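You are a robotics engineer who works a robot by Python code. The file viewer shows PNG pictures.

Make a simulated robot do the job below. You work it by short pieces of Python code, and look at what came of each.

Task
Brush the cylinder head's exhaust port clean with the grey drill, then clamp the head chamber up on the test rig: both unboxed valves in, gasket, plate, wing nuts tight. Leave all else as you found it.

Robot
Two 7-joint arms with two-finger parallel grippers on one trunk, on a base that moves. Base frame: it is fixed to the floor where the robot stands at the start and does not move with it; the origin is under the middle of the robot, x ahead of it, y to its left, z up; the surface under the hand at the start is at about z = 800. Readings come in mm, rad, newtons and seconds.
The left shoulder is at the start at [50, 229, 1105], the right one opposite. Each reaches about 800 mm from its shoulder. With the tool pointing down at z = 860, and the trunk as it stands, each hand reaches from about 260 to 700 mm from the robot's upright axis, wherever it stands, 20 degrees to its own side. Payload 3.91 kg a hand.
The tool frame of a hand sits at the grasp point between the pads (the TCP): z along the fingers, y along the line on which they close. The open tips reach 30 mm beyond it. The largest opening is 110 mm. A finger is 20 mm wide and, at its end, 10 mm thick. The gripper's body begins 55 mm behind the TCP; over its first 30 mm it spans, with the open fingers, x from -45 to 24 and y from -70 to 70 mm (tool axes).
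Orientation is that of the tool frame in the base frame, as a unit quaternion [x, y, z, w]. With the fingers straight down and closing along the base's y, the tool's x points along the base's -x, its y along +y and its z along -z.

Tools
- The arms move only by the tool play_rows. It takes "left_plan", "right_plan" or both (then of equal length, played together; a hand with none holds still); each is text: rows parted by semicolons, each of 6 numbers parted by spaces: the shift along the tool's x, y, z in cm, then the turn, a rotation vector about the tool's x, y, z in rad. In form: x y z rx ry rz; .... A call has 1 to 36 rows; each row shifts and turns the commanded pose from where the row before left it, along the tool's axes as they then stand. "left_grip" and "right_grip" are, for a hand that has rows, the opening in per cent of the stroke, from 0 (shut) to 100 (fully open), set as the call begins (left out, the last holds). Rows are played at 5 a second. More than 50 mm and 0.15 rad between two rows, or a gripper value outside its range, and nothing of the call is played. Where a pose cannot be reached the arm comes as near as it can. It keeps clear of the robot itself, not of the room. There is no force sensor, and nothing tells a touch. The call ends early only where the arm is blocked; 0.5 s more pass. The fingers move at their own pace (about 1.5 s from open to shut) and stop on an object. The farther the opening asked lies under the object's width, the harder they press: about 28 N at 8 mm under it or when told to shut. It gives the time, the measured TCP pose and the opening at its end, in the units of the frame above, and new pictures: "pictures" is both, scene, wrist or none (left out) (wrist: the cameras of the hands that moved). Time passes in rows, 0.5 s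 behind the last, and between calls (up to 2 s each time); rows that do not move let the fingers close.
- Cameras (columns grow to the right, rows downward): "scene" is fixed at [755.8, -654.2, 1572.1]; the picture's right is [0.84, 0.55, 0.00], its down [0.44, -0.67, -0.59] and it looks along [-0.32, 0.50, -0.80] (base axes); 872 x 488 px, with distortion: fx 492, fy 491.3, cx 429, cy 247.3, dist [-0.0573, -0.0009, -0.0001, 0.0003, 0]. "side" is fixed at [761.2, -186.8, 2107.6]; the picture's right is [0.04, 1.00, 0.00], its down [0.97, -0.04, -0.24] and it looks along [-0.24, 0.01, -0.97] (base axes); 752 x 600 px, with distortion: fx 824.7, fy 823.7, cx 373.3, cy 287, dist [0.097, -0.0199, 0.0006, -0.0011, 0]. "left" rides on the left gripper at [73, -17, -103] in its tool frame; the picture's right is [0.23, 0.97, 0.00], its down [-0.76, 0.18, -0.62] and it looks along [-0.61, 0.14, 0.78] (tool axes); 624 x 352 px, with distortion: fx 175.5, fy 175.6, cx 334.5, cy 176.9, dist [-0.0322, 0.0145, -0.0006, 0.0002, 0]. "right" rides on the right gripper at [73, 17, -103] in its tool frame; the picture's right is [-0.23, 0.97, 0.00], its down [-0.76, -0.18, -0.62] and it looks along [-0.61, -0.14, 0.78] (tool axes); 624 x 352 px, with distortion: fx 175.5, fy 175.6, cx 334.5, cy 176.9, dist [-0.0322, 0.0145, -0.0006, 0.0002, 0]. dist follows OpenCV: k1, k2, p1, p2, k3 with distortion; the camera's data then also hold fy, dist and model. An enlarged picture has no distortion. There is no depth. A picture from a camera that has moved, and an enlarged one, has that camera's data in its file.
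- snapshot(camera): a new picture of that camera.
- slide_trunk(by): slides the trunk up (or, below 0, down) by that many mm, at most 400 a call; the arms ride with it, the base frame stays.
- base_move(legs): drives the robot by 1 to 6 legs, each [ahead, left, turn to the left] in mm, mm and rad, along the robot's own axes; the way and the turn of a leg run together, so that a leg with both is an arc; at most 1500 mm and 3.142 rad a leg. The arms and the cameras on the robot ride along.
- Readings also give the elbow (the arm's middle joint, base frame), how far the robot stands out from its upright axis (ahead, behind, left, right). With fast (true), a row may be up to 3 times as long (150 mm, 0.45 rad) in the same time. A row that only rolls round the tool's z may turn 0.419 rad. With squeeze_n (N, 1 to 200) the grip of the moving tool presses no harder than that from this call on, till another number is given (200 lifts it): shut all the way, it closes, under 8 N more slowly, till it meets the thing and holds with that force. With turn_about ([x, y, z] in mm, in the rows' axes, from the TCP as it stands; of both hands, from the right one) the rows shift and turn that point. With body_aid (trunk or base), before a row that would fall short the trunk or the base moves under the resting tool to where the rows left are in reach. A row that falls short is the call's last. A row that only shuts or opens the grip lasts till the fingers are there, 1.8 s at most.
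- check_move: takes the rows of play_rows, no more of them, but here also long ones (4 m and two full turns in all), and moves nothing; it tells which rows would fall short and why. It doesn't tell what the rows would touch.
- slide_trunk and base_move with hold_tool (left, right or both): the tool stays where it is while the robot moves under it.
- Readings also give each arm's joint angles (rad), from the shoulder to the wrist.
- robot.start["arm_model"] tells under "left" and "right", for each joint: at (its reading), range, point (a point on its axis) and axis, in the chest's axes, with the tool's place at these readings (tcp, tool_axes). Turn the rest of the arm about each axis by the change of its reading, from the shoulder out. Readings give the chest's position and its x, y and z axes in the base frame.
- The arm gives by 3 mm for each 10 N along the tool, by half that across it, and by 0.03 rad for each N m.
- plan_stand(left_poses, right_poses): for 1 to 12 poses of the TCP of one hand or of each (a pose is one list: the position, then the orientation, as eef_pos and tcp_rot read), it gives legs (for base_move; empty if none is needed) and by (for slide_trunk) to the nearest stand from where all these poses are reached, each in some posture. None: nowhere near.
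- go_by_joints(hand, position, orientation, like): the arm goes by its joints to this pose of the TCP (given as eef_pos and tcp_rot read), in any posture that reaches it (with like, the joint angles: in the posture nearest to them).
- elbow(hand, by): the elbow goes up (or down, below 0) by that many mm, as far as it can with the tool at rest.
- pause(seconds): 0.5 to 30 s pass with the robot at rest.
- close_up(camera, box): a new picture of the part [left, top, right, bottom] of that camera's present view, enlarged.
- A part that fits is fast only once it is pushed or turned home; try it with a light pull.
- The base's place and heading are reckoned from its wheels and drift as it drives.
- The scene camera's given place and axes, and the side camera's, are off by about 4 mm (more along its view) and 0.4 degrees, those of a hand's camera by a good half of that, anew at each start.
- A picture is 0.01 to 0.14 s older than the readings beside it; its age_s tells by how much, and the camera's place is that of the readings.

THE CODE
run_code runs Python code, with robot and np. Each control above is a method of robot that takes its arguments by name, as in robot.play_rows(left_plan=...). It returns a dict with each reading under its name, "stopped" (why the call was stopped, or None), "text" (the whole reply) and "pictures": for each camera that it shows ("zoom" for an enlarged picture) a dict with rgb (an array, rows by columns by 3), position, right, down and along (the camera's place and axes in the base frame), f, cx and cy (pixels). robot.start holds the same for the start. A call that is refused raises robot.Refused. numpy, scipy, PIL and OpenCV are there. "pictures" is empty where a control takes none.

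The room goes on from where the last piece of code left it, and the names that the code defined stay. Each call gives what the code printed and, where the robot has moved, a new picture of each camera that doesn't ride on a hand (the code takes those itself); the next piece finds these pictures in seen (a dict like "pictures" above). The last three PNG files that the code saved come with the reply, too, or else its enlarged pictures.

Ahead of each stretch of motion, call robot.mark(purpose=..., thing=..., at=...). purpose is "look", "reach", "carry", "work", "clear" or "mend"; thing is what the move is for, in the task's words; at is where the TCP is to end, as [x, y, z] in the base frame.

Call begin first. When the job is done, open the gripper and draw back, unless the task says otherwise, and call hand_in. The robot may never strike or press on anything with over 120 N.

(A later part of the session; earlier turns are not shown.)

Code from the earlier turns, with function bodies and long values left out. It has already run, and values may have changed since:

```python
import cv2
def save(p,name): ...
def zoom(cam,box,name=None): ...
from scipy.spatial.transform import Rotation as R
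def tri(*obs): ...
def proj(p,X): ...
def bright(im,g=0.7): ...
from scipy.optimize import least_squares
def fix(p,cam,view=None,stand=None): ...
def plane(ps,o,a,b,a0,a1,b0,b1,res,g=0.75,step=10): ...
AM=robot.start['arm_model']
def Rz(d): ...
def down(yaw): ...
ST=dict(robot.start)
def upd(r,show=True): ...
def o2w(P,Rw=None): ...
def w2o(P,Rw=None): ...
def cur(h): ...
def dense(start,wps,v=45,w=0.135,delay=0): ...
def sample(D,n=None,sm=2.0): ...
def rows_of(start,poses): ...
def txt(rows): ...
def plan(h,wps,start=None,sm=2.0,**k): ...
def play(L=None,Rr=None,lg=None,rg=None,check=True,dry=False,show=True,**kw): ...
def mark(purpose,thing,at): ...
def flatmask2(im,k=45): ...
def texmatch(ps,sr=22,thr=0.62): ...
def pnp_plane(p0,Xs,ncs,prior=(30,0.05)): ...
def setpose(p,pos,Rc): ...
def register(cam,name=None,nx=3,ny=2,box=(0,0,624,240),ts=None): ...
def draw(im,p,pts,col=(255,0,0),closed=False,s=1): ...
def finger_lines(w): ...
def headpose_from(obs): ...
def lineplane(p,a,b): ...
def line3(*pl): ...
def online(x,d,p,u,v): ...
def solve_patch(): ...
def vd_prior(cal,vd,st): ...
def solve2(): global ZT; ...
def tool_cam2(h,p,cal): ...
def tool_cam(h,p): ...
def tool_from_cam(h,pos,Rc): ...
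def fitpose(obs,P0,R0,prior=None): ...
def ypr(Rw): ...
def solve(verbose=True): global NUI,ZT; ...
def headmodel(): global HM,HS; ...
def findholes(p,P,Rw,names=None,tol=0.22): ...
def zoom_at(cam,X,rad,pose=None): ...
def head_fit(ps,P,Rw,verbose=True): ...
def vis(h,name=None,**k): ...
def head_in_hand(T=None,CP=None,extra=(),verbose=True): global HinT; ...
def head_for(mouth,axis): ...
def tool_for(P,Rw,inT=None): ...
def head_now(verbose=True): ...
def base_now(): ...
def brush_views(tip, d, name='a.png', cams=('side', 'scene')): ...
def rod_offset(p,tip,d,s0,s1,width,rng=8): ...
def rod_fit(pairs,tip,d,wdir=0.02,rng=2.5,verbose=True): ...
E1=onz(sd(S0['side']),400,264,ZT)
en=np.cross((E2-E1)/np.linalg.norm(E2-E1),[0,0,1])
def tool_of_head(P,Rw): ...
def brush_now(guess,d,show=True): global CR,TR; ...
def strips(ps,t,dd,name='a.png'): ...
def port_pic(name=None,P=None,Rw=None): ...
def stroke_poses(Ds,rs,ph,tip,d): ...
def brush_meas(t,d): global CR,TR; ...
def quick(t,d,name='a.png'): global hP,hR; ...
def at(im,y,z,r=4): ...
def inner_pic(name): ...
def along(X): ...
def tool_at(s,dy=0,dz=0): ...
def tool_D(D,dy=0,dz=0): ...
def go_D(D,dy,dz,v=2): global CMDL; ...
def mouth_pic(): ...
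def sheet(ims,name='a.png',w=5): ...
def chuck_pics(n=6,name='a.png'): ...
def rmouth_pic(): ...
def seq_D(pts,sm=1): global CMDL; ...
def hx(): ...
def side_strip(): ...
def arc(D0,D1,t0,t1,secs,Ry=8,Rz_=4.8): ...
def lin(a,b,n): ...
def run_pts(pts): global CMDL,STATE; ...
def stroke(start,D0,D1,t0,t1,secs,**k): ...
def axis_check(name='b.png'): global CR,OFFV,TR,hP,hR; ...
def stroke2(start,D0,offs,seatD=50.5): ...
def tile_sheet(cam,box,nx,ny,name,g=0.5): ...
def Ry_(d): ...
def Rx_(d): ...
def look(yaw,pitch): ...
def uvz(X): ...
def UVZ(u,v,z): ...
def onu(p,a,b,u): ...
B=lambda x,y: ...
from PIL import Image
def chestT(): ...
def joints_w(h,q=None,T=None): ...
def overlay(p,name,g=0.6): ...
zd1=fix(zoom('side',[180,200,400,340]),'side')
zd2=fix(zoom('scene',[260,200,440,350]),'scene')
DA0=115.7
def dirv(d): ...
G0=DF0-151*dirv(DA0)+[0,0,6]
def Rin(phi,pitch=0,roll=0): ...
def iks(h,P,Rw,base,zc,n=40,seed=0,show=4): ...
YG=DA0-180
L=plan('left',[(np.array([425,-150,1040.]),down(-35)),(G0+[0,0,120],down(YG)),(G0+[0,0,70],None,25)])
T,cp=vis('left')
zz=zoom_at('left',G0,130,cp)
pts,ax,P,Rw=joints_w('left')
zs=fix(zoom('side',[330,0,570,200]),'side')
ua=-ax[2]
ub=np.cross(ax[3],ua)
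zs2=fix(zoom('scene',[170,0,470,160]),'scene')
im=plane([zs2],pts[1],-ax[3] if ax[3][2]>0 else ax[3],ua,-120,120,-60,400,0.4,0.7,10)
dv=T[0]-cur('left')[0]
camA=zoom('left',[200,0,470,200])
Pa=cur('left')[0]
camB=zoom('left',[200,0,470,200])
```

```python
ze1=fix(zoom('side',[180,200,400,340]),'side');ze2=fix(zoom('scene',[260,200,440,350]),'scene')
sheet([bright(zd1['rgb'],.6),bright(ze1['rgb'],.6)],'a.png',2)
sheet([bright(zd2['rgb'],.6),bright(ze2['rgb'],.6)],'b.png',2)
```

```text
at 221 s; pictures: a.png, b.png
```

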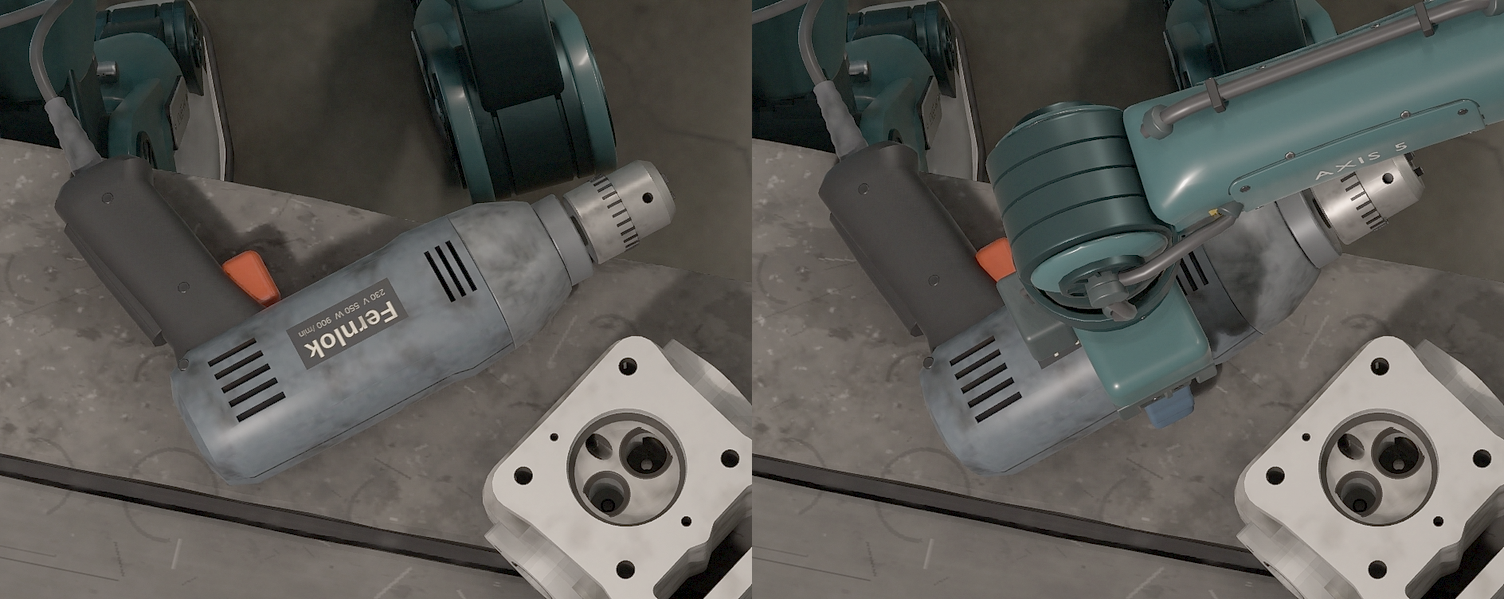

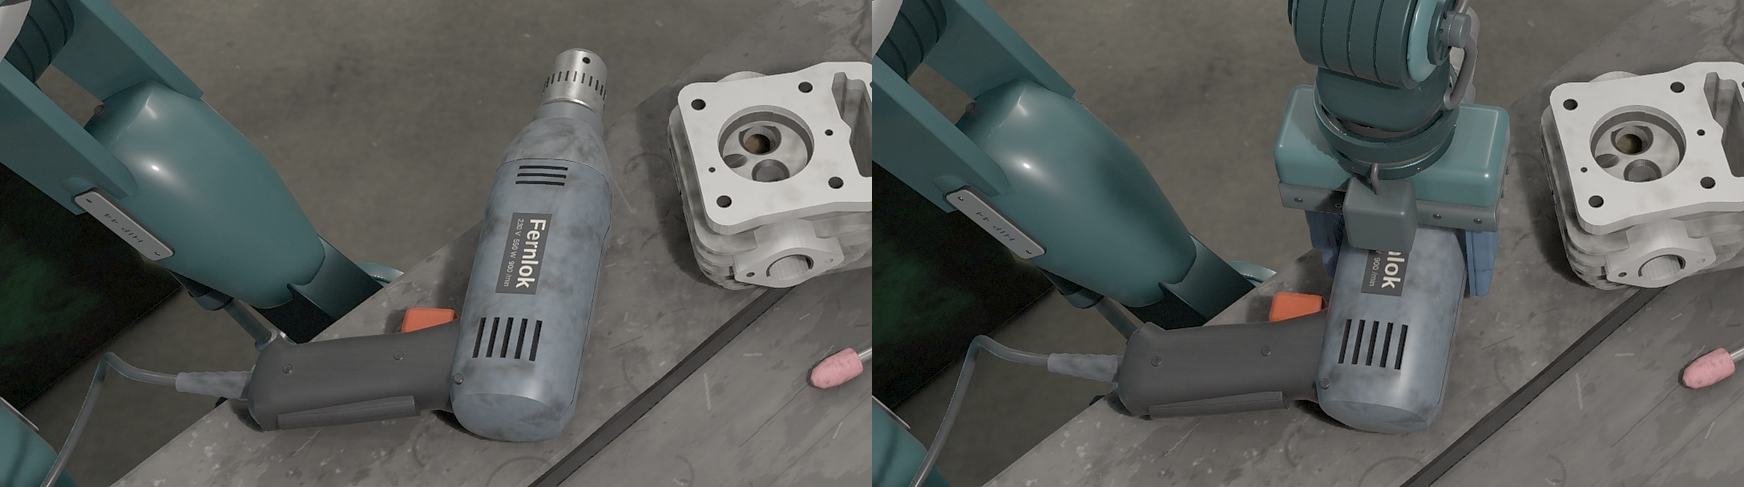

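```python
for nm,a1,a2,b1,b2 in[('s1',(108,198),(288,369),(112,189),(285,363)),('s2',(184,287),(399,357),(185,285),(395,351)),('s3',(185,363),(458,379),(177,362),(452,384))]:
    A_=tri((zd1,*a1),(zd2,*a2))[0];B_=tri((ze1,*b1),(ze2,*b2))[0];print(nm,A_,B_,B_-A_)
r=play([np.array([0,0,1.2,0,0,0]),np.array([0,0,0.8,0,0,0]),np.zeros(6)],check=False,show=False)
r=play([np.zeros(6),np.zeros(6),np.array([-0.85,0,0,0,0,0]),np.array([-0.85,0,0,0,0,0])],lg=80,check=False,show=False)
r=play([np.zeros(6)],lg=0,check=False)
camA=zoom('left',[200,0,470,200]);zf1=fix(zoom('side',[180,200,400,340]),'side');zf2=fix(zoom('scene',[260,200,440,350]),'scene')
r=play([np.array([0,0,-0.7,0,0,0]),np.array([0,0,-1.3,0,0,0]),np.zeros(6),np.zeros(6)],check=False)
camB=zoom('left',[200,0,470,200]);ze1=fix(zoom('side',[180,200,400,340]),'side');ze2=fix(zoom('scene',[260,200,440,350]),'scene')
sheet([bright(camA['rgb'],.7),bright(camB['rgb'],.7)],'c.png',2)
sheet([bright(zf1['rgb'],.6),bright(ze1['rgb'],.6)],'a.png',2)
sheet([bright(zf2['rgb'],.6),bright(ze2['rgb'],.6)],'b.png',2)
```

```text
s1 [ 356.36 -433.13  835.29] [ 352.13 -431.25  834.89] [-4.23  1.88 -0.4 ]
s2 [ 402.31 -396.78  839.1 ] [ 401.25 -396.18  842.78] [-1.06  0.6   3.68]
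s3 [ 441.66 -394.32  851.05] [ 440.81 -398.1   850.58] [-0.85 -3.77 -0.47]
t 224.5 stopped: None
  left [ 432.36 -319.23  835.7 ] yaw -64.6 z [   0.    0. -100.] w 68.3 q [ 1.51  0.38 -1.74  1.83  1.46 -1.4   0.18]
  right [ 473.99 -759.93 1078.8 ] yaw -39.6 z [ 49.18 -41.04 -76.79] w 83.8 q [ 2.28  1.44 -1.81  2.33  1.24 -1.92  1.56]
t 225.8 stopped: None
  left [ 431.46 -320.83  855.2 ] yaw -64.5 z [   0.23   -0.38 -100.  ] w 68.3 q [ 1.53  0.39 -1.72  1.85  1.49 -1.42  0.18]
  right [ 473.89 -758.43 1078.8 ] yaw -39.6 z [ 49.18 -41.04 -76.79] w 83.8 q [ 2.27  1.44 -1.81  2.34  1.23 -1.91  1.56]
at 226 s; pictures: scene, side, c.png, a.png, b.png
```

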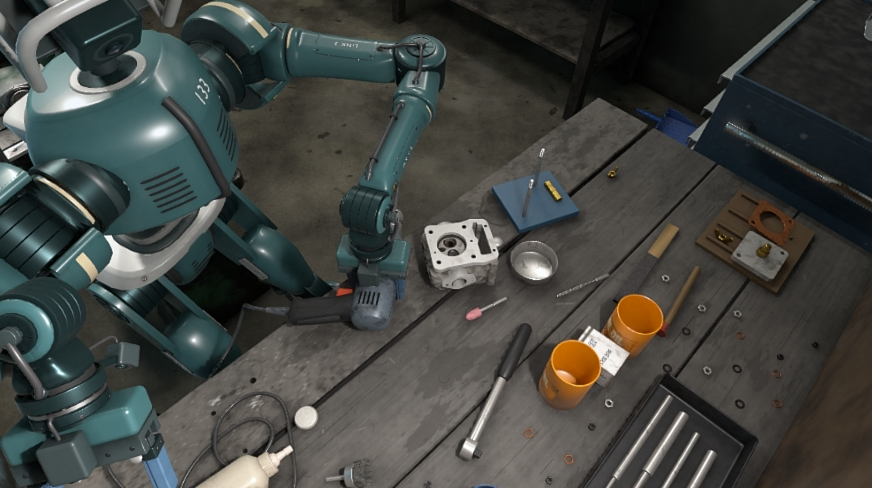

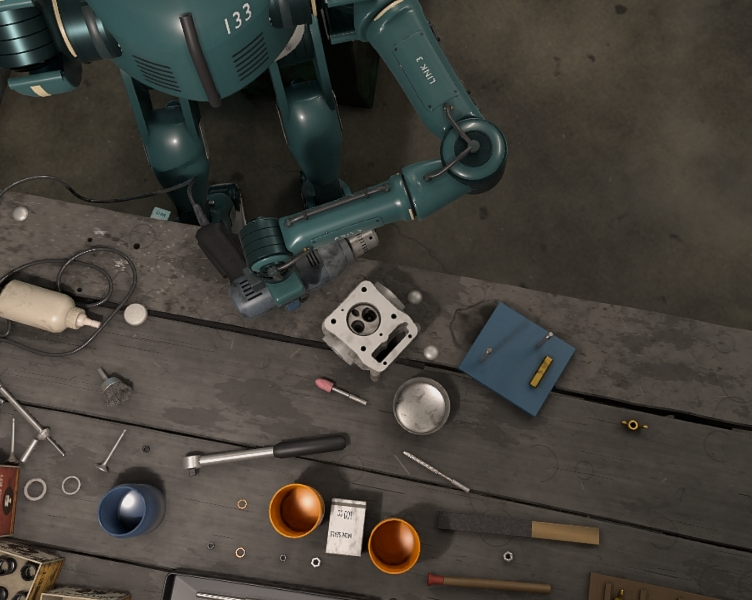

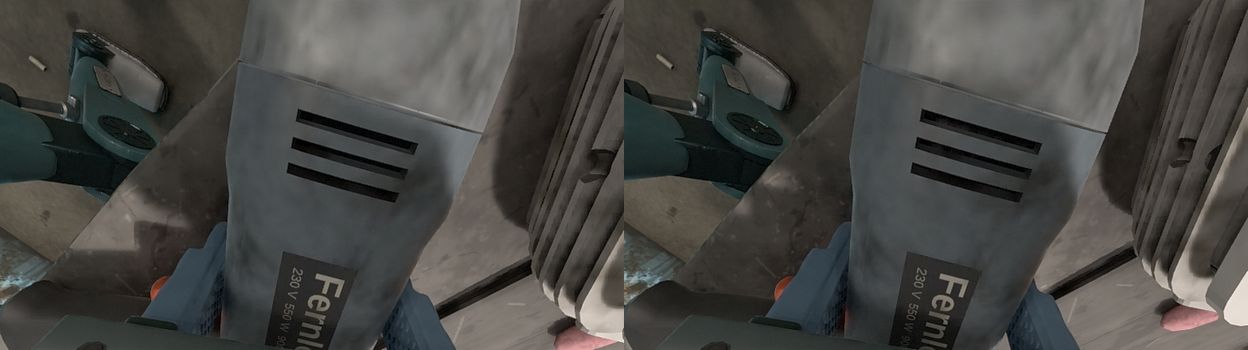

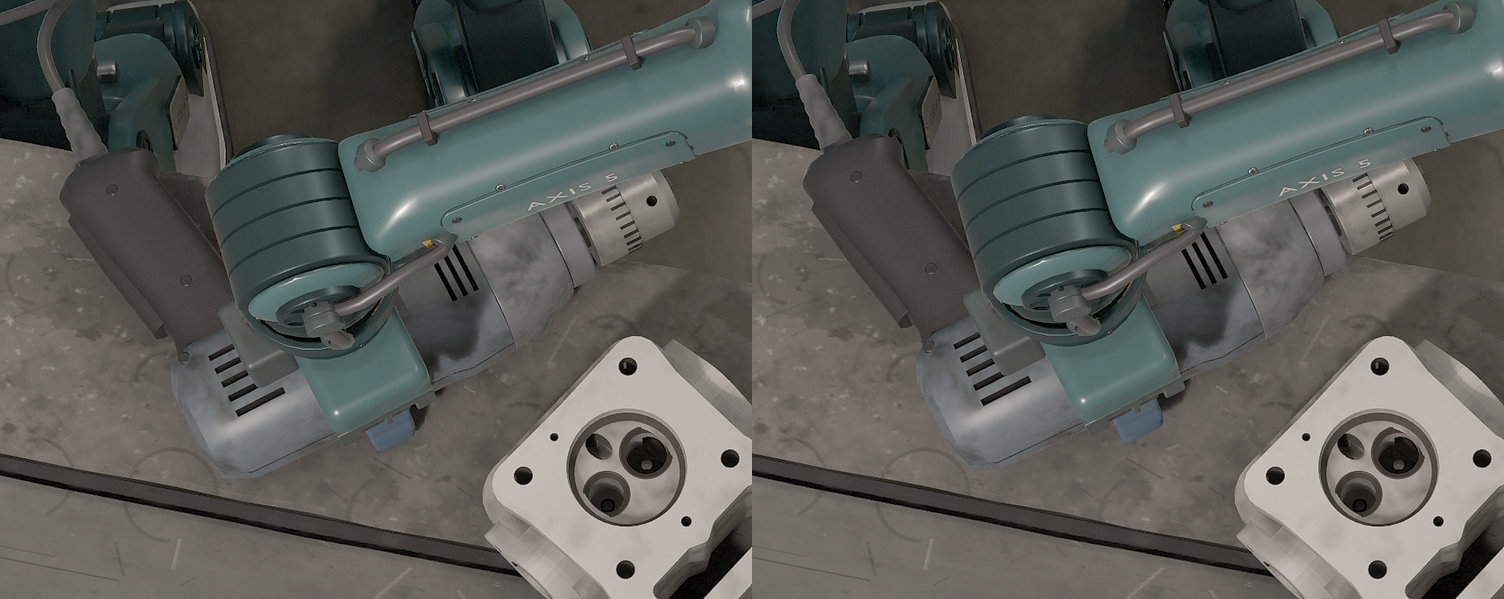

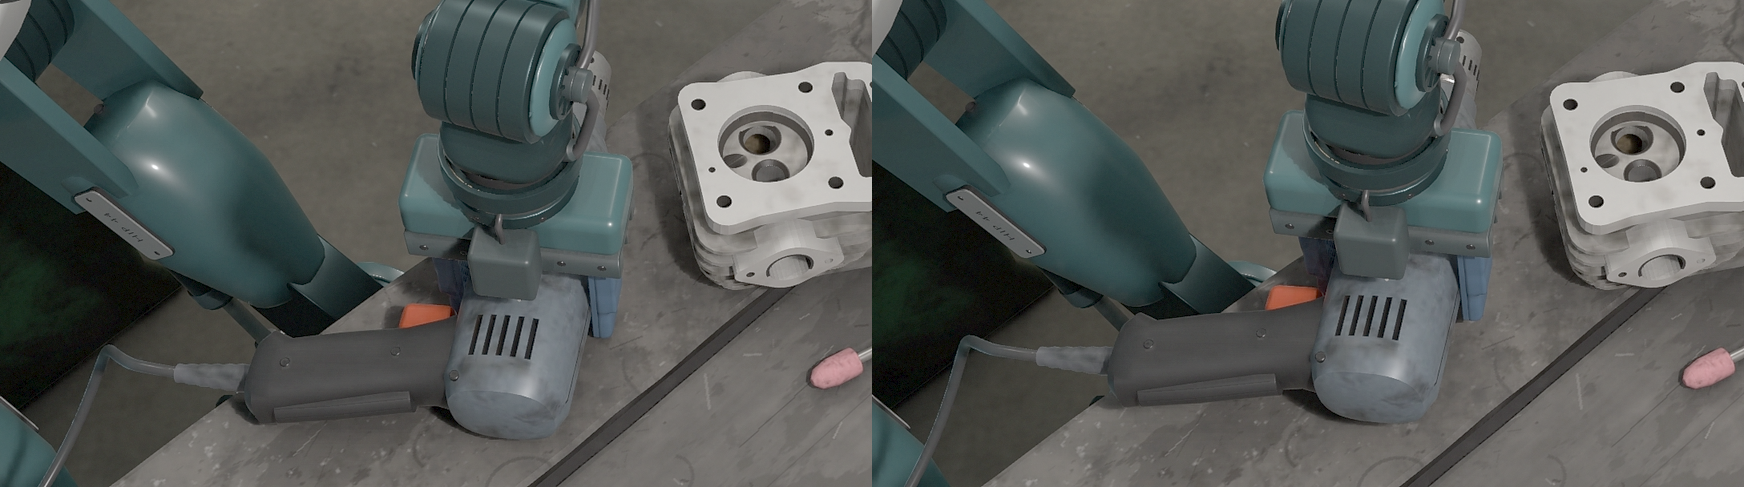

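```python
DHOME=cur('left')[0]-[0,0,19.5];DHOME_R=down(YG)
GH=np.array([420,-285,1000.]);PH=95
mark('mend','grey drill, to the right hand',GH)
r=play(plan('left',[(cur('left')[0]+[0,0,70],None,25),(GH,down(PH-180),25)],w=0.08))
camB=zoom('left',[200,0,470,200]);sheet([bright(camA['rgb'],.7),bright(camB['rgb'],.7)],'c.png',2)
```

```text
t 228.0 stopped: None
  left [ 422.35 -286.03  999.2 ] yaw -84.9 z [   0.43   -0.12 -100.  ] w 68.3 q [ 1.76  0.5  -1.5   1.91  1.78 -1.67 -0.23]
  right [ 473.69 -758.43 1078.6 ] yaw -39.7 z [ 48.98 -41.04 -76.92] w 83.8 q [ 2.27  1.44 -1.8   2.33  1.24 -1.92  1.56]
at 228 s; pictures: scene, side, c.png
```

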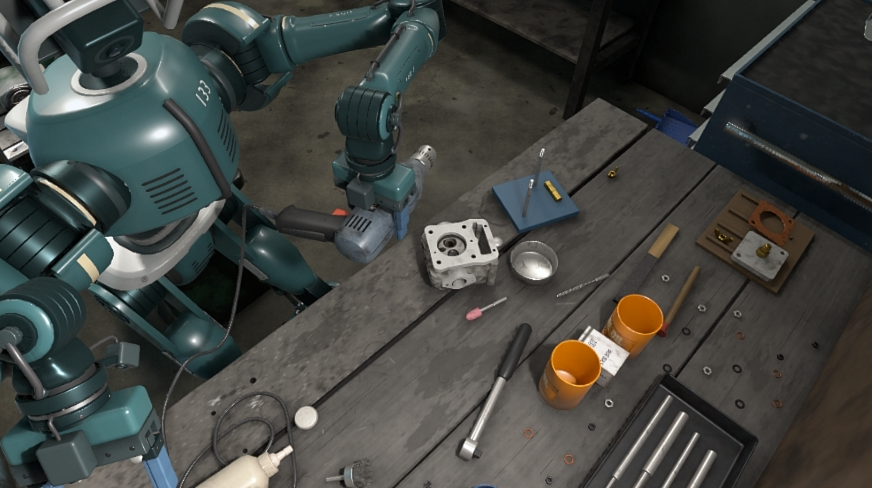

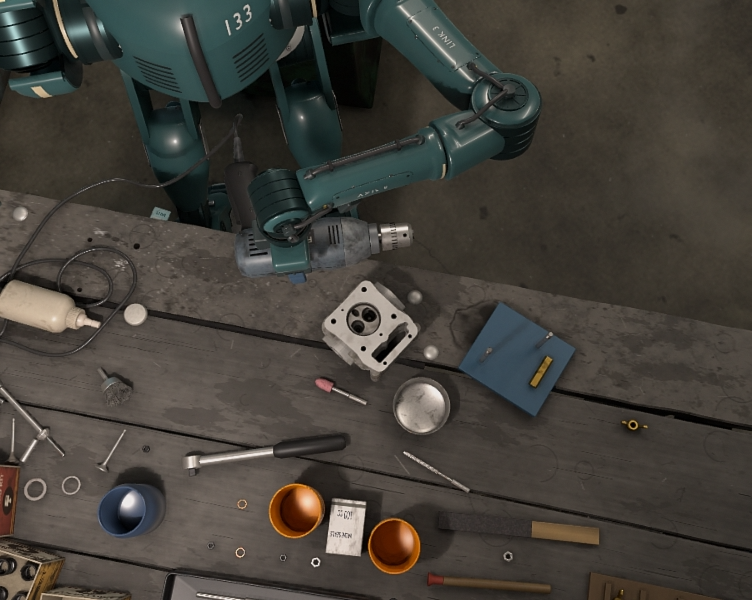

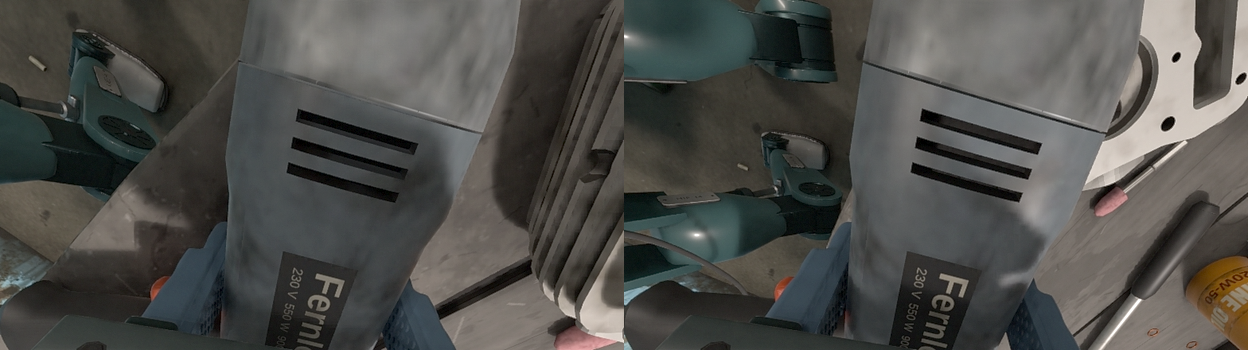

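```python
zg1=fix(zoom('side',[210,140,430,310]),'side');zg2=fix(zoom('scene',[250,130,450,280]),'scene')
PL,RL=cur('left');C=PL+RL[:,2]*5.7;ax_=RL[:,0];up=-RL[:,2];sb=np.cross(up,ax_)
print(C,ax_)
im1=plane([zg1],C,-sb,ax_,-150,60,-120,190,0.3,0.7,10);Image.fromarray(im1).save('a.png')
im=bright(zg2['rgb'],.7).copy()
for a_ in(-83,-73,-53):
    uv=proj(zg2,[C+ax_*a_+36*np.cos(t)*sb+31*np.sin(t)*up for t in np.linspace(0,6.28,40)])
    cv2.polylines(im,[uv.astype(np.int32)],True,(255,255,0),1)
for a_,rr in((167,11),(160,17.5),(140,19)):
    uv=proj(zg2,[C+ax_*a_+rr*np.cos(t)*sb+rr*np.sin(t)*up for t in np.linspace(0,6.28,40)])
    cv2.polylines(im,[uv.astype(np.int32)],True,(255,255,0),1)
Image.fromarray(im).save('b.png')
base,zc=base_now()
for d in(61,150): 
    print(d);iks('right',C-ax_*d,Rin(PH),base,zc,20)
```

```text
[ 422.38 -286.04  993.5 ] [-0.09  1.   -0.  ]
61
  lim 0.65 [ 0.57  0.65 -0.75  2.08 -1.22  0.63  0.68] [ 312. -787.  894.]
  lim 0.65 [ 0.98  0.84 -1.25  2.08 -0.58  0.34  0.19] [ 355. -823.  983.]
  lim 0.79 [ 0.37  0.38 -0.45  2.08  1.66 -0.95 -2.36] [ 272. -725.  836.]
  lim 0.81 [ 1.68  0.79 -2.08  2.08 -2.17 -0.46  1.99] [ 396. -806. 1117.]
150
  lim 0.68 [ 0.32  0.76 -0.39  2.11 -1.03  0.87  0.54] [ 257. -828.  888.]
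  lim 0.68 [ 0.8   1.09 -1.05  2.11 -0.39  0.57  0.02] [ 297. -882.  998.]
  lim 0.81 [ 0.21  0.4  -0.11  2.11  1.82 -1.22 -2.44] [ 233. -742.  825.]
  lim 0.89 [ 1.83  1.04 -2.27  2.11 -2.51 -0.63  2.27] [ 341. -867. 1132.]
at 228 s; pictures: a.png, b.png
```

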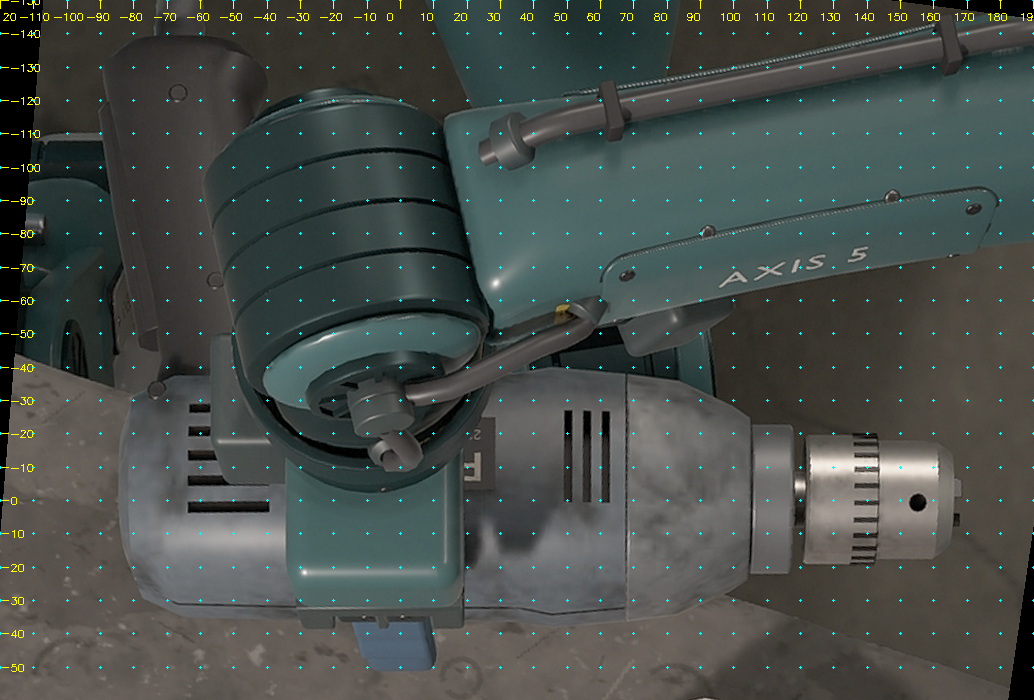

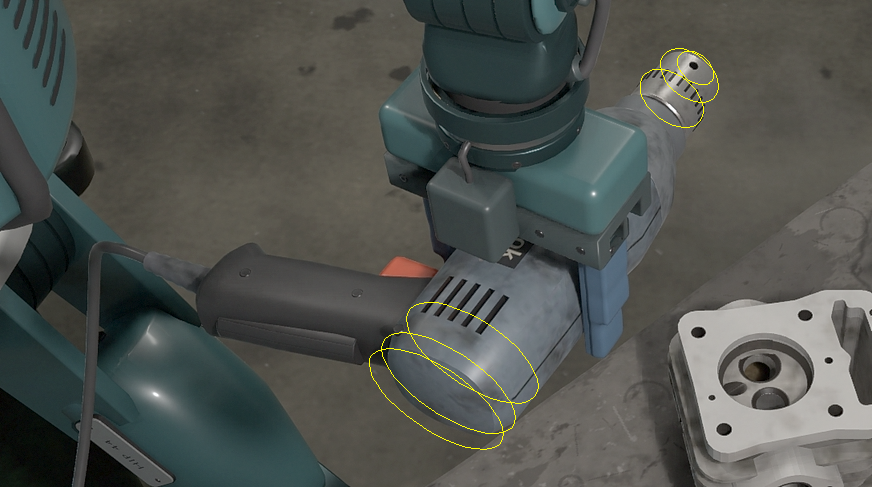

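```python
BA=np.degrees(np.arctan2(en[1],en[0]));print(BA,E1)
def stance(u,v,hd):
    p=UVZ(u,v,0);return (p[0],p[1],np.radians(BA+hd))
def chest_of(st,zc): return np.array([st[0],st[1],zc]),Rz(np.degrees(st[2]))
def rake_pose(tip,az,pitch,roll=0,Lr=312):
    Rw=Rin(BA+az,pitch,roll);return UVZ(*tip)-Lr*Rw[:,2],Rw
def arm_clear(h,q,T):
    pts,ax,P,Rw=joints_w(h,q,T);S=pts[1];ua=ax[2]*(1 if (pts[3]-S)@ax[2]>0 else -1);E=pts[3]
    segs=[(S,S,62),(S+60*ua,S+100*ua,50),(S+100*ua,E,42),(E,E,52),(E,pts[5],45)]
    best=[]
    for a,b,rr in segs:
        m=1e9
        for t in np.linspace(0,1,12):
            u,v,z=uvz(a+(b-a)*t)
            d1=np.hypot(max(0-u,0),max(752-z,0,z-800));d2=np.hypot(max(39-u,0),max(673-z,0,z-800))
            m=min(m,d1-rr,d2-rr)
        best.append(m)
    return np.array(best)
def rake_ik(st,tip,zc=780,Lr=312,q0=None,roll=0,clr=12):
    T=chest_of(st,zc);rg=np.array(AM['right']['range'])
    def f(q):
        pts,ax,P,Rw=joints_w('right',q,T);c=arm_clear('right',q,T)
        return np.r_[P+Lr*Rw[:,2]-UVZ(*tip),(Rw[2,0]+np.sin(np.radians(roll))*np.hypot(Rw[0,2],Rw[1,2]))*200,max(Rw[2,1],0)*200,3*np.minimum(c-clr,0),q[5]*3,(q[4]-q[6])*0.3,pts[3][2]*0.004]
    s=least_squares(f,[0.3,0.4,1.0,0.4,-0.8,0,-0.8] if q0 is None else q0,bounds=(rg[:,0]+.03,rg[:,1]-.03))
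    pts,ax,P,Rw=joints_w('right',s.x,T)
    return s.x,uvz(P+Lr*Rw[:,2]),arm_clear('right',s.x,T),uvz(pts[1]),uvz(pts[3]),np.degrees(np.arcsin(-Rw[2,2]))
for st in[(-308,10,60),(-290,-10,45),(-280,0,45),(-318,-40,75),(-250,30,30)]:
    for q0 in([0.3,0.4,1.0,0.4,-0.8,0,-0.8],[0.3,0.4,1.0,0.4,0.8,0,0.8]):
        o_=rake_ik(stance(*st),(730,-145,3),q0=q0)
        if abs(o_[1][2]-3)<40: print(st,*o_)
```

```text
-12.921072739845378 [ 397.57 -131.95  798.99]
(-308, 10, 60) [ 0.19  0.47  1.02  0.47 -0.02 -0.07 -1.47] [ 707.79 -142.95   20.61] [ 22.68  11.08  10.31 103.08 110.08] [-84.68 -61.2  780.  ] [ 80.41 -85.05 517.92] 38.26929934580061
(-308, 10, 60) [ 0.19  0.51  1.03  0.78  0.08 -0.68  1.51] [ 668.22 -139.93   23.66] [ 22.68   8.72   4.75  96.52 103.52] [-84.68 -61.2  780.  ] [ 89.24 -92.36 524.48] 53.90938444445006
(-290, -10, 45) [ 0.4   0.38  0.71  0.42 -0.02 -0.07 -1.54] [ 708.61 -144.8    20.28] [ 30.72  15.02  10.3   96.32 103.32] [ -92.72 -136.57  780.  ] [  84.25 -139.    524.68] 38.918196891235
(-290, -10, 45) [ 0.43  0.41  0.7   0.72  0.01 -0.69  1.54] [ 668.91 -144.5    24.14] [30.72 12.08  4.03 89.02 96.02] [ -92.72 -136.57  780.  ] [  94.34 -139.78  531.98] 54.64495438063017
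(-280, 0, 45) [ 0.34  0.35  0.73  0.49 -0.02 -0.07 -1.53] [ 710.03 -144.6    18.71] [ 20.72  10.18  10.79 106.03 113.03] [ -82.72 -126.57  780.  ] [  79.28 -131.83  514.97] 38.17411827041793
(-280, 0, 45) [ 0.37  0.38  0.72  0.81  0.02 -0.7   1.46] [ 669.25 -143.9    22.48] [ 20.72   7.84   5.02  99.87 106.87] [ -82.72 -126.57  780.  ] [  88.89 -133.36  521.13] 54.12919725105373
(-318, -40, 75) [ 0.04  0.5   1.32  0.47 -0.02 -0.07 -1.46] [ 707.28 -142.65   20.97] [ 21.86  10.67  10.39 103.69 110.69] [-83.86 -50.97 780.  ] [ 79.81 -77.74 517.31] 38.18037645881543
(-318, -40, 75) [ 0.02  0.54  1.34  0.78  0.09 -0.68  1.45] [ 667.98 -139.28   23.77] [ 21.86   8.35   4.82  97.04 104.04] [-83.86 -50.97 780.  ] [ 88.6  -85.83 523.96] 53.77948444900883
(-250, 30, 30) [ 0.48  0.26  0.46  0.42 -0.02 -0.07 -1.55] [ 708.74 -144.96   20.15] [ 30.2   14.77  10.29  96.83 103.83] [ -92.2  -143.32  780.  ] [  84.04 -143.81  524.17] 38.88304868085518
(-250, 30, 30) [ 0.51  0.28  0.45  0.73  0.   -0.69  1.39] [ 668.95 -144.9    24.03] [30.2  11.88  4.05 89.61 96.61] [ -92.2  -143.32  780.  ] [  94.1  -143.98  531.39] 54.627334970615074
at 228 s; pictures: none, as the robot has not moved
```

```python
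def gbj(h,P,Rw,like=None):
    p,Ro=w2o(P,Rw);kw=dict(hand=h,position=[float(x) for x in p],orientation=[float(x) for x in R.from_matrix(Ro).as_quat()])
    if like is not None: kw['like']=[float(x) for x in like]
    return upd(robot.go_by_joints(**kw))
RR=Rin(PH,0,-5);PR=C-ax_*56
mark('mend','grey drill, regrip in line',PR)
r=gbj('right',C-ax_*140,RR,[0.85,1.03,-1.1,2.1,-0.4,0.53,0.03])
tile_sheet('right',[100,0,560,250],2,2,'a.png',0.7)
```

```text
t 232.7 stopped: None
  left [ 422.45 -286.23  999.1 ] yaw -84.7 z [  -0.44    0.4  -100.  ] w 68.3 q [ 1.81  0.5  -1.51  1.89  1.83 -1.67 -0.23]
  right [ 434.96 -425.13  994.3 ] yaw -83.9 z [-8.5  99.64  0.19] w 83.8 q [ 0.88  1.09 -1.1   2.13 -0.38  0.53 -0.04]
at 233 s; pictures: scene, side, a.png
```

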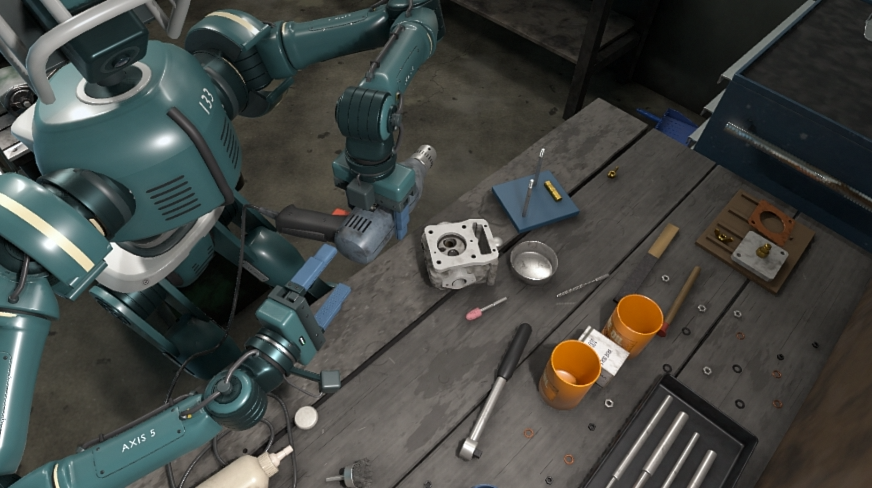

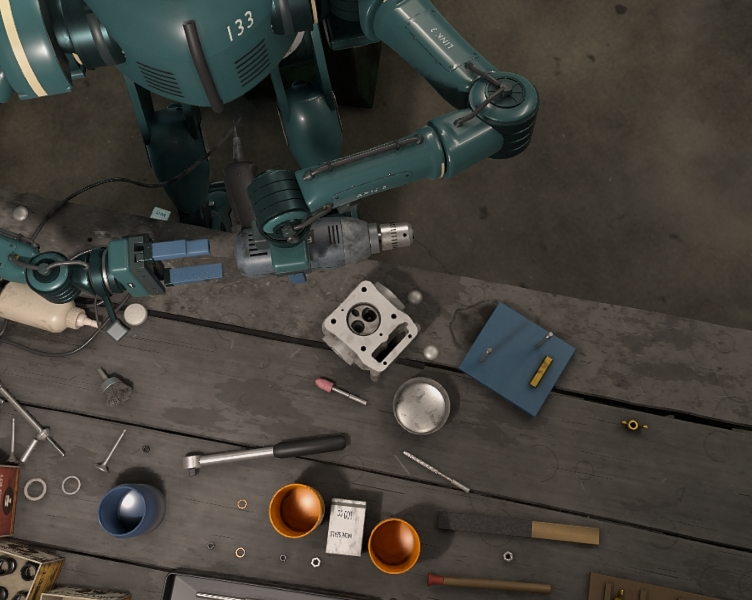

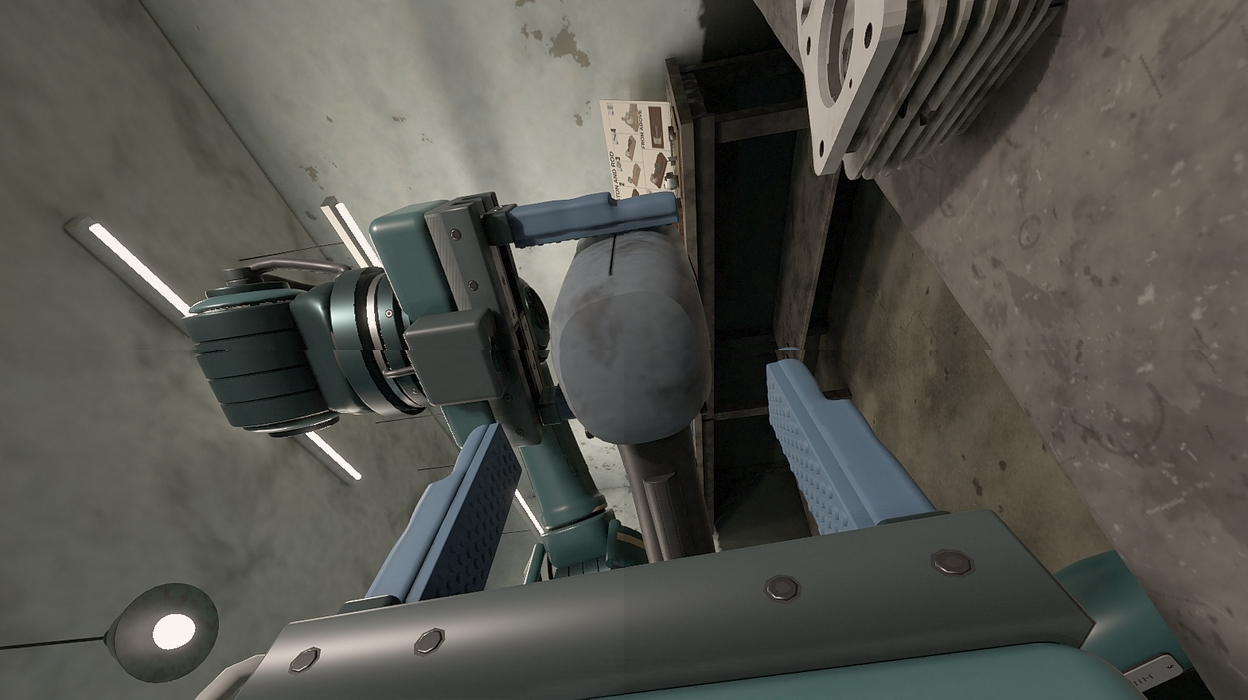

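```python
zz=fix(zoom('right',[200,20,460,200]),'right');im=bright(zz['rgb'],.7).copy()
sb5=sb*np.cos(.087)-up*np.sin(.087);n5=np.cross(ax_,sb5)
for a_ in(-68,-20):
    uv=proj(zz,[C+ax_*a_+35*np.cos(t)*sb5+31*np.sin(t)*n5 for t in np.linspace(0,6.28,40)])
    cv2.polylines(im,[uv.astype(np.int32)],True,(255,255,0),1)
Image.fromarray(cv2.resize(im,None,fx=2,fy=2,interpolation=cv2.INTER_CUBIC)).save('a.png')
Pq,Rq=cur('right');print(Rq.T@(C-Pq),Rq.T@ax_,Rq.T@n5)
```

```text
[ -0.81   1.   139.66] [-0.  0.  1.] [-0. -1.  0.]
at 233 s; pictures: a.png
```

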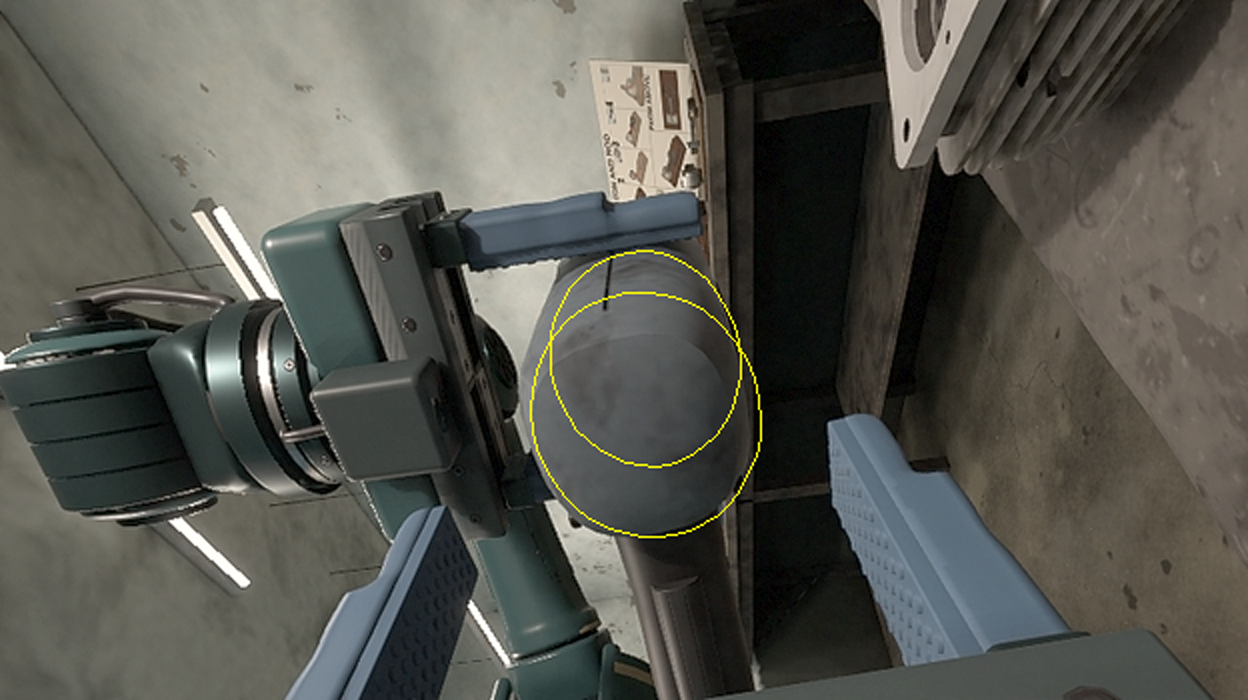

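```python
Rr_=plan('right',[(C-ax_*56+n5*2.5,RR,22)])
r=play(None,Rr_,rg=77,show=False)
save(fix(zoom('scene',[250,130,450,280]),'scene'),'a.png')
r=play(None,[np.zeros(6)],rg=0,check=False)
camRA=zoom('right',[200,0,460,200]);save(camRA,'b.png')
```

```text
t 235.3 stopped: None
  left [ 422.45 -286.53  999.5 ] yaw -84.7 z [  -0.74    0.67 -100.  ] w 68.3 q [ 1.81  0.5  -1.51  1.89  1.83 -1.67 -0.23]
  right [ 426.26 -343.33  995.2 ] yaw -87.4 z [-8.9  99.6  -0.37] w 62.9 q [ 1.06  0.85 -1.3   2.1  -0.54  0.3   0.12]
at 235 s; pictures: scene, side, a.png, b.png
```

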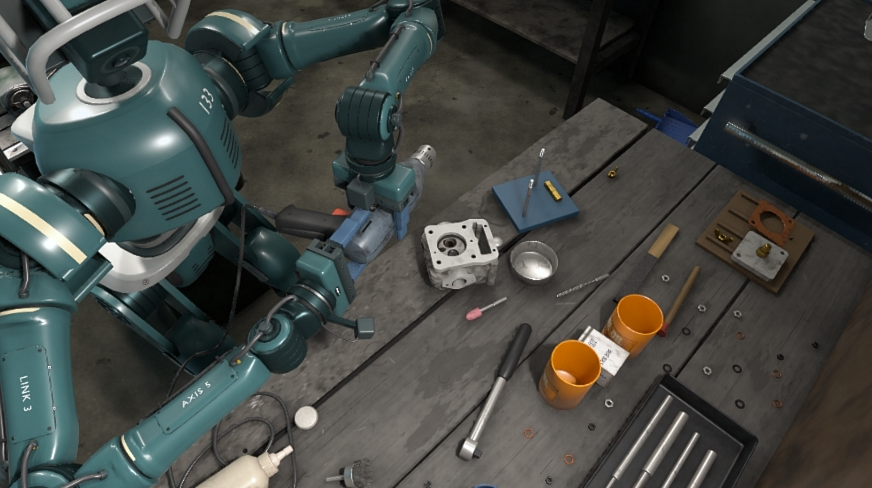

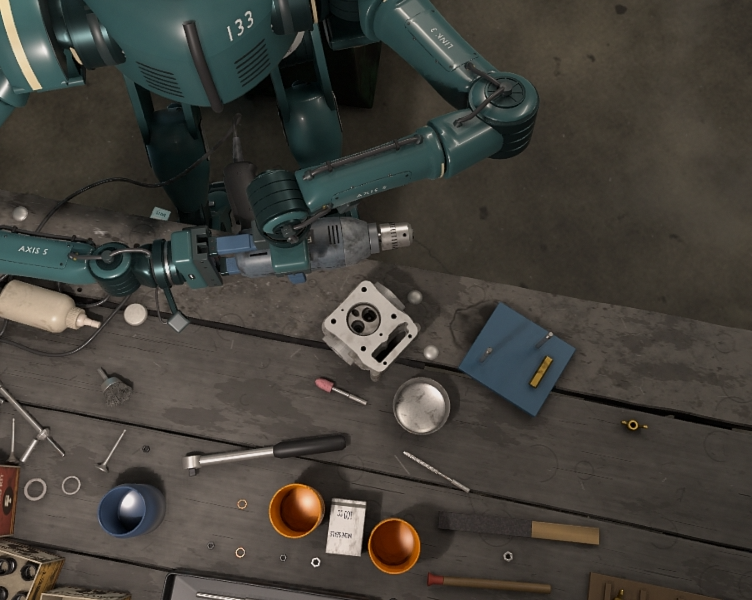

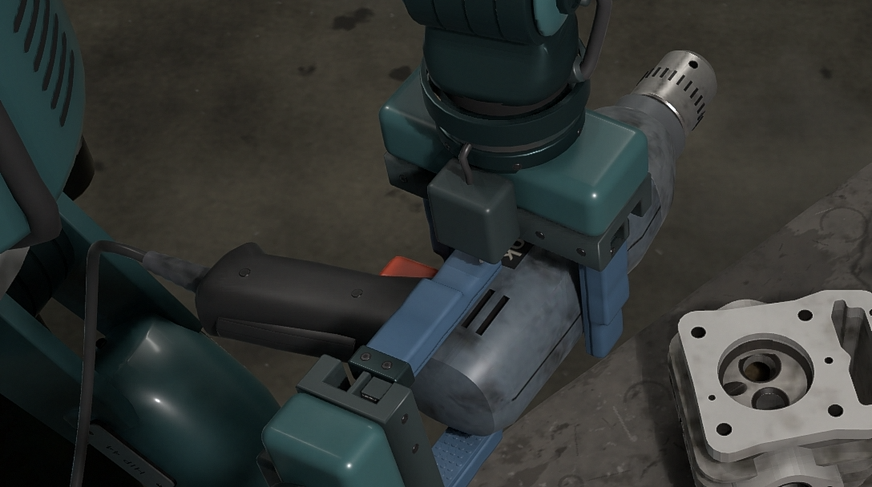

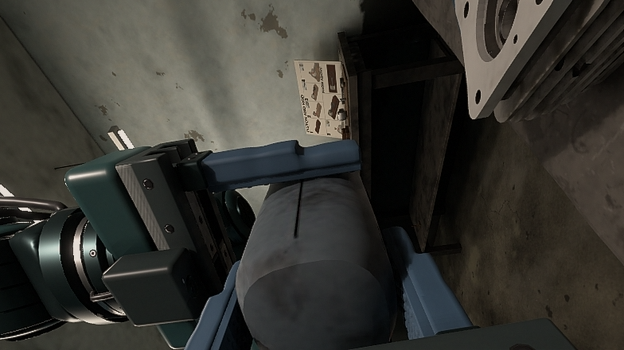

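```python
r=play([np.zeros(6)]*3,lg=76,check=False)
camRB=zoom('right',[200,0,460,200]);sheet([bright(camRA['rgb'],.7),bright(camRB['rgb'],.7)],'b.png',2)
zh1=fix(zoom('side',[210,140,430,310]),'side');zh2=fix(zoom('scene',[250,130,450,280]),'scene');sheet([bright(zg2['rgb'],.7),bright(zh2['rgb'],.7)],'a.png',2)
```

```text
t 237.2 stopped: None
  left [ 422.15 -286.53  999.7 ] yaw -84.7 z [  -0.74    0.67 -100.  ] w 76.0 q [ 1.81  0.5  -1.51  1.89  1.83 -1.67 -0.23]
  right [ 426.26 -343.53  992.4 ] yaw -104.8 z [-9.04 99.53 -3.4 ] w 63.2 q [ 1.11  0.86 -1.35  2.1  -0.56  0.3   0.14]
at 237 s; pictures: scene, side, b.png, a.png
```

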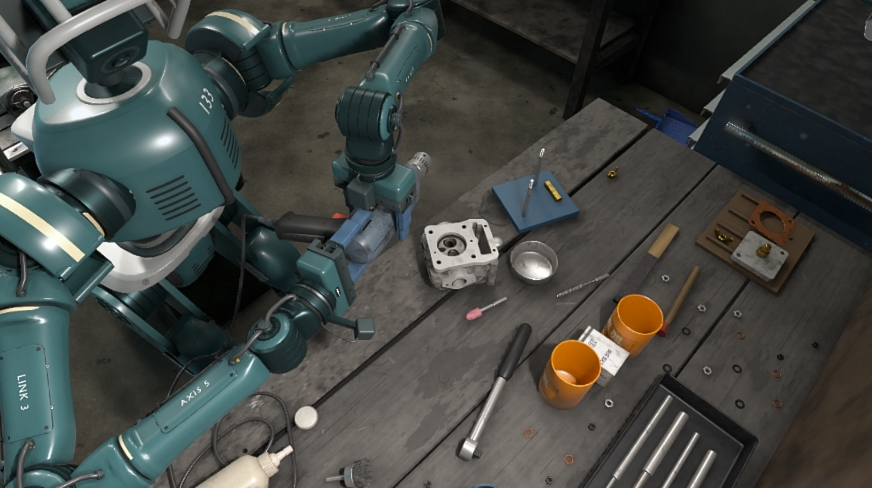

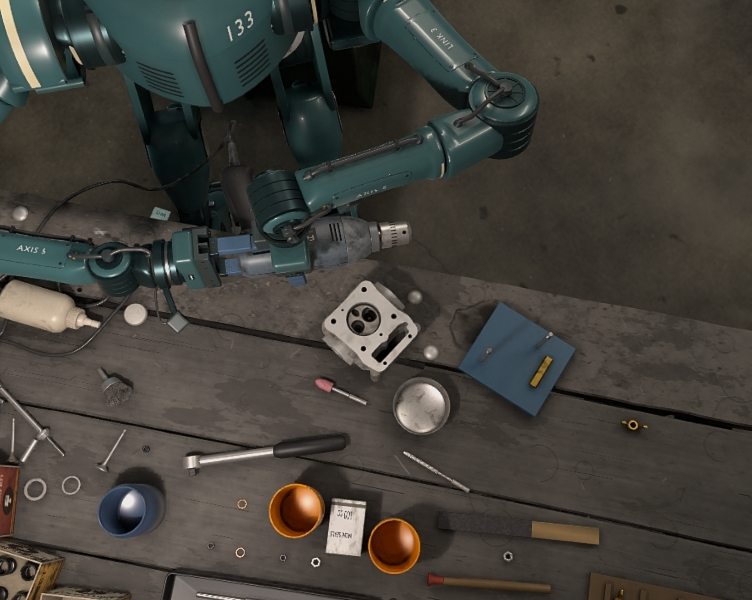

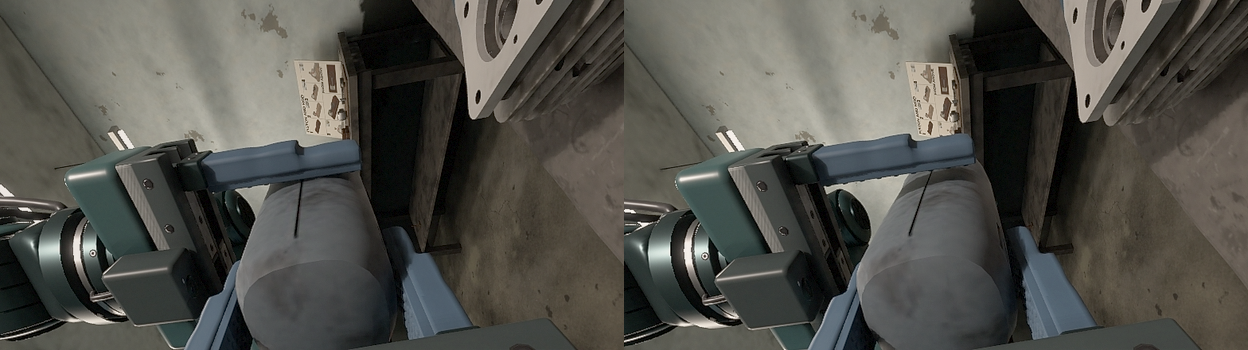

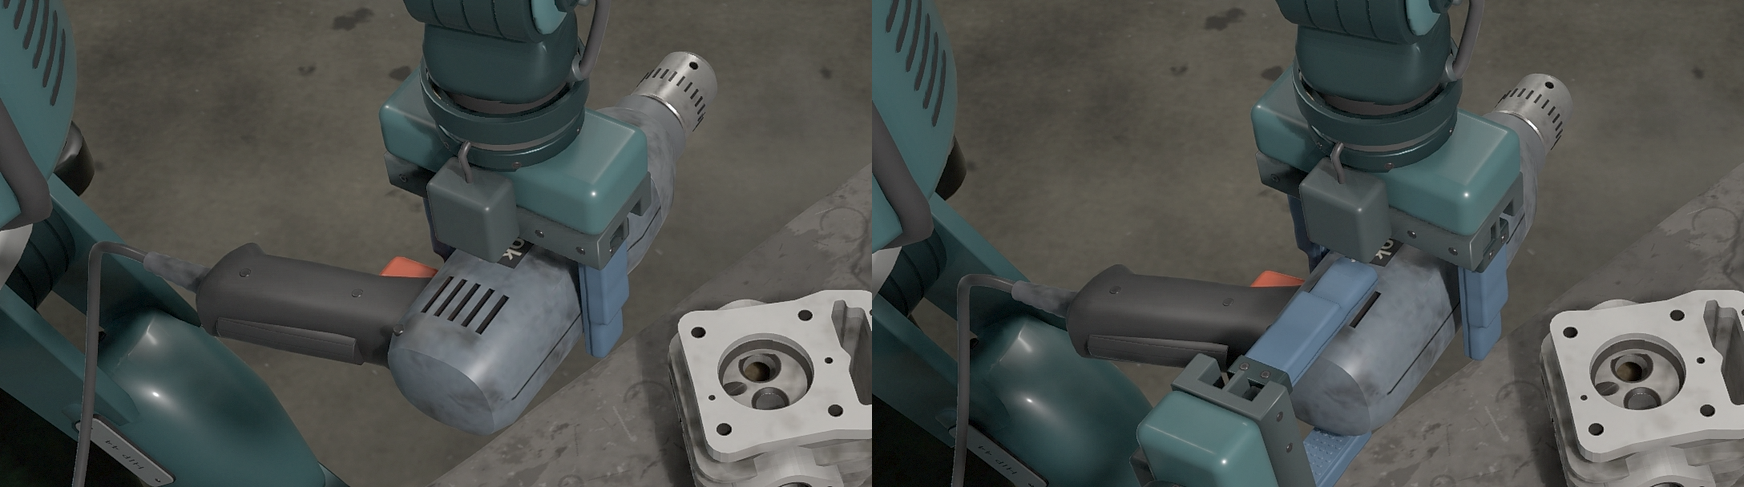

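```python
def shift(a,b,box):
    l,t,r_,bt=box;A=cv2.cvtColor(a,cv2.COLOR_RGB2GRAY).astype(np.float32);B=cv2.cvtColor(b,cv2.COLOR_RGB2GRAY).astype(np.float32)
    m=25;l0,t0=max(l-m,0),max(t-m,0);res=cv2.matchTemplate(B[t0:bt+m,l0:r_+m],A[t:bt,l:r_],cv2.TM_CCOEFF_NORMED);_,mx,_,(x,y)=cv2.minMaxLoc(res)
    dx=dy=0
    if 0<x<res.shape[1]-1: dx=0.5*(res[y,x-1]-res[y,x+1])/(res[y,x-1]-2*res[y,x]+res[y,x+1])
    if 0<y<res.shape[0]-1: dy=0.5*(res[y-1,x]-res[y+1,x])/(res[y-1,x]-2*res[y,x]+res[y+1,x])
    return np.array([x+dx+l0-l,y+dy+t0-t,mx])
r=upd(robot.pause(seconds=2))
zi1=fix(zoom('side',[210,140,430,310]),'side');zi2=fix(zoom('scene',[250,130,450,280]),'scene')
print('chuck',shift(zh2['rgb'],zi2['rgb'],(630,70,710,140)),'handle',shift(zh2['rgb'],zi2['rgb'],(190,260,290,330)))
print('chuck side',shift(zh1['rgb'],zi1['rgb'],(590,280,700,380)))
sheet([bright(zg1['rgb'],.7),bright(zi1['rgb'],.7)],'a.png',2)
sheet([bright(camA['rgb'],.7),bright(zoom('left',[200,0,470,200])['rgb'],.7)],'c.png',2)
```

```text
t 239.2 stopped: None
  left [ 422.15 -286.33 1000.3 ] yaw -84.7 z [  -0.74    0.67 -100.  ] w 76.0 q [ 1.81  0.5  -1.51  1.89  1.83 -1.67 -0.23]
  right [ 426.16 -343.53  992.4 ] yaw -104.8 z [-9.04 99.53 -3.4 ] w 63.2 q [ 1.11  0.86 -1.35  2.1  -0.56  0.3   0.14]
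chuck [-0.29 -0.12  0.97] handle [0.09 0.18 0.99]
chuck side [ 0.08 -0.53  0.98]
at 239 s; pictures: scene, side, a.png, c.png
```

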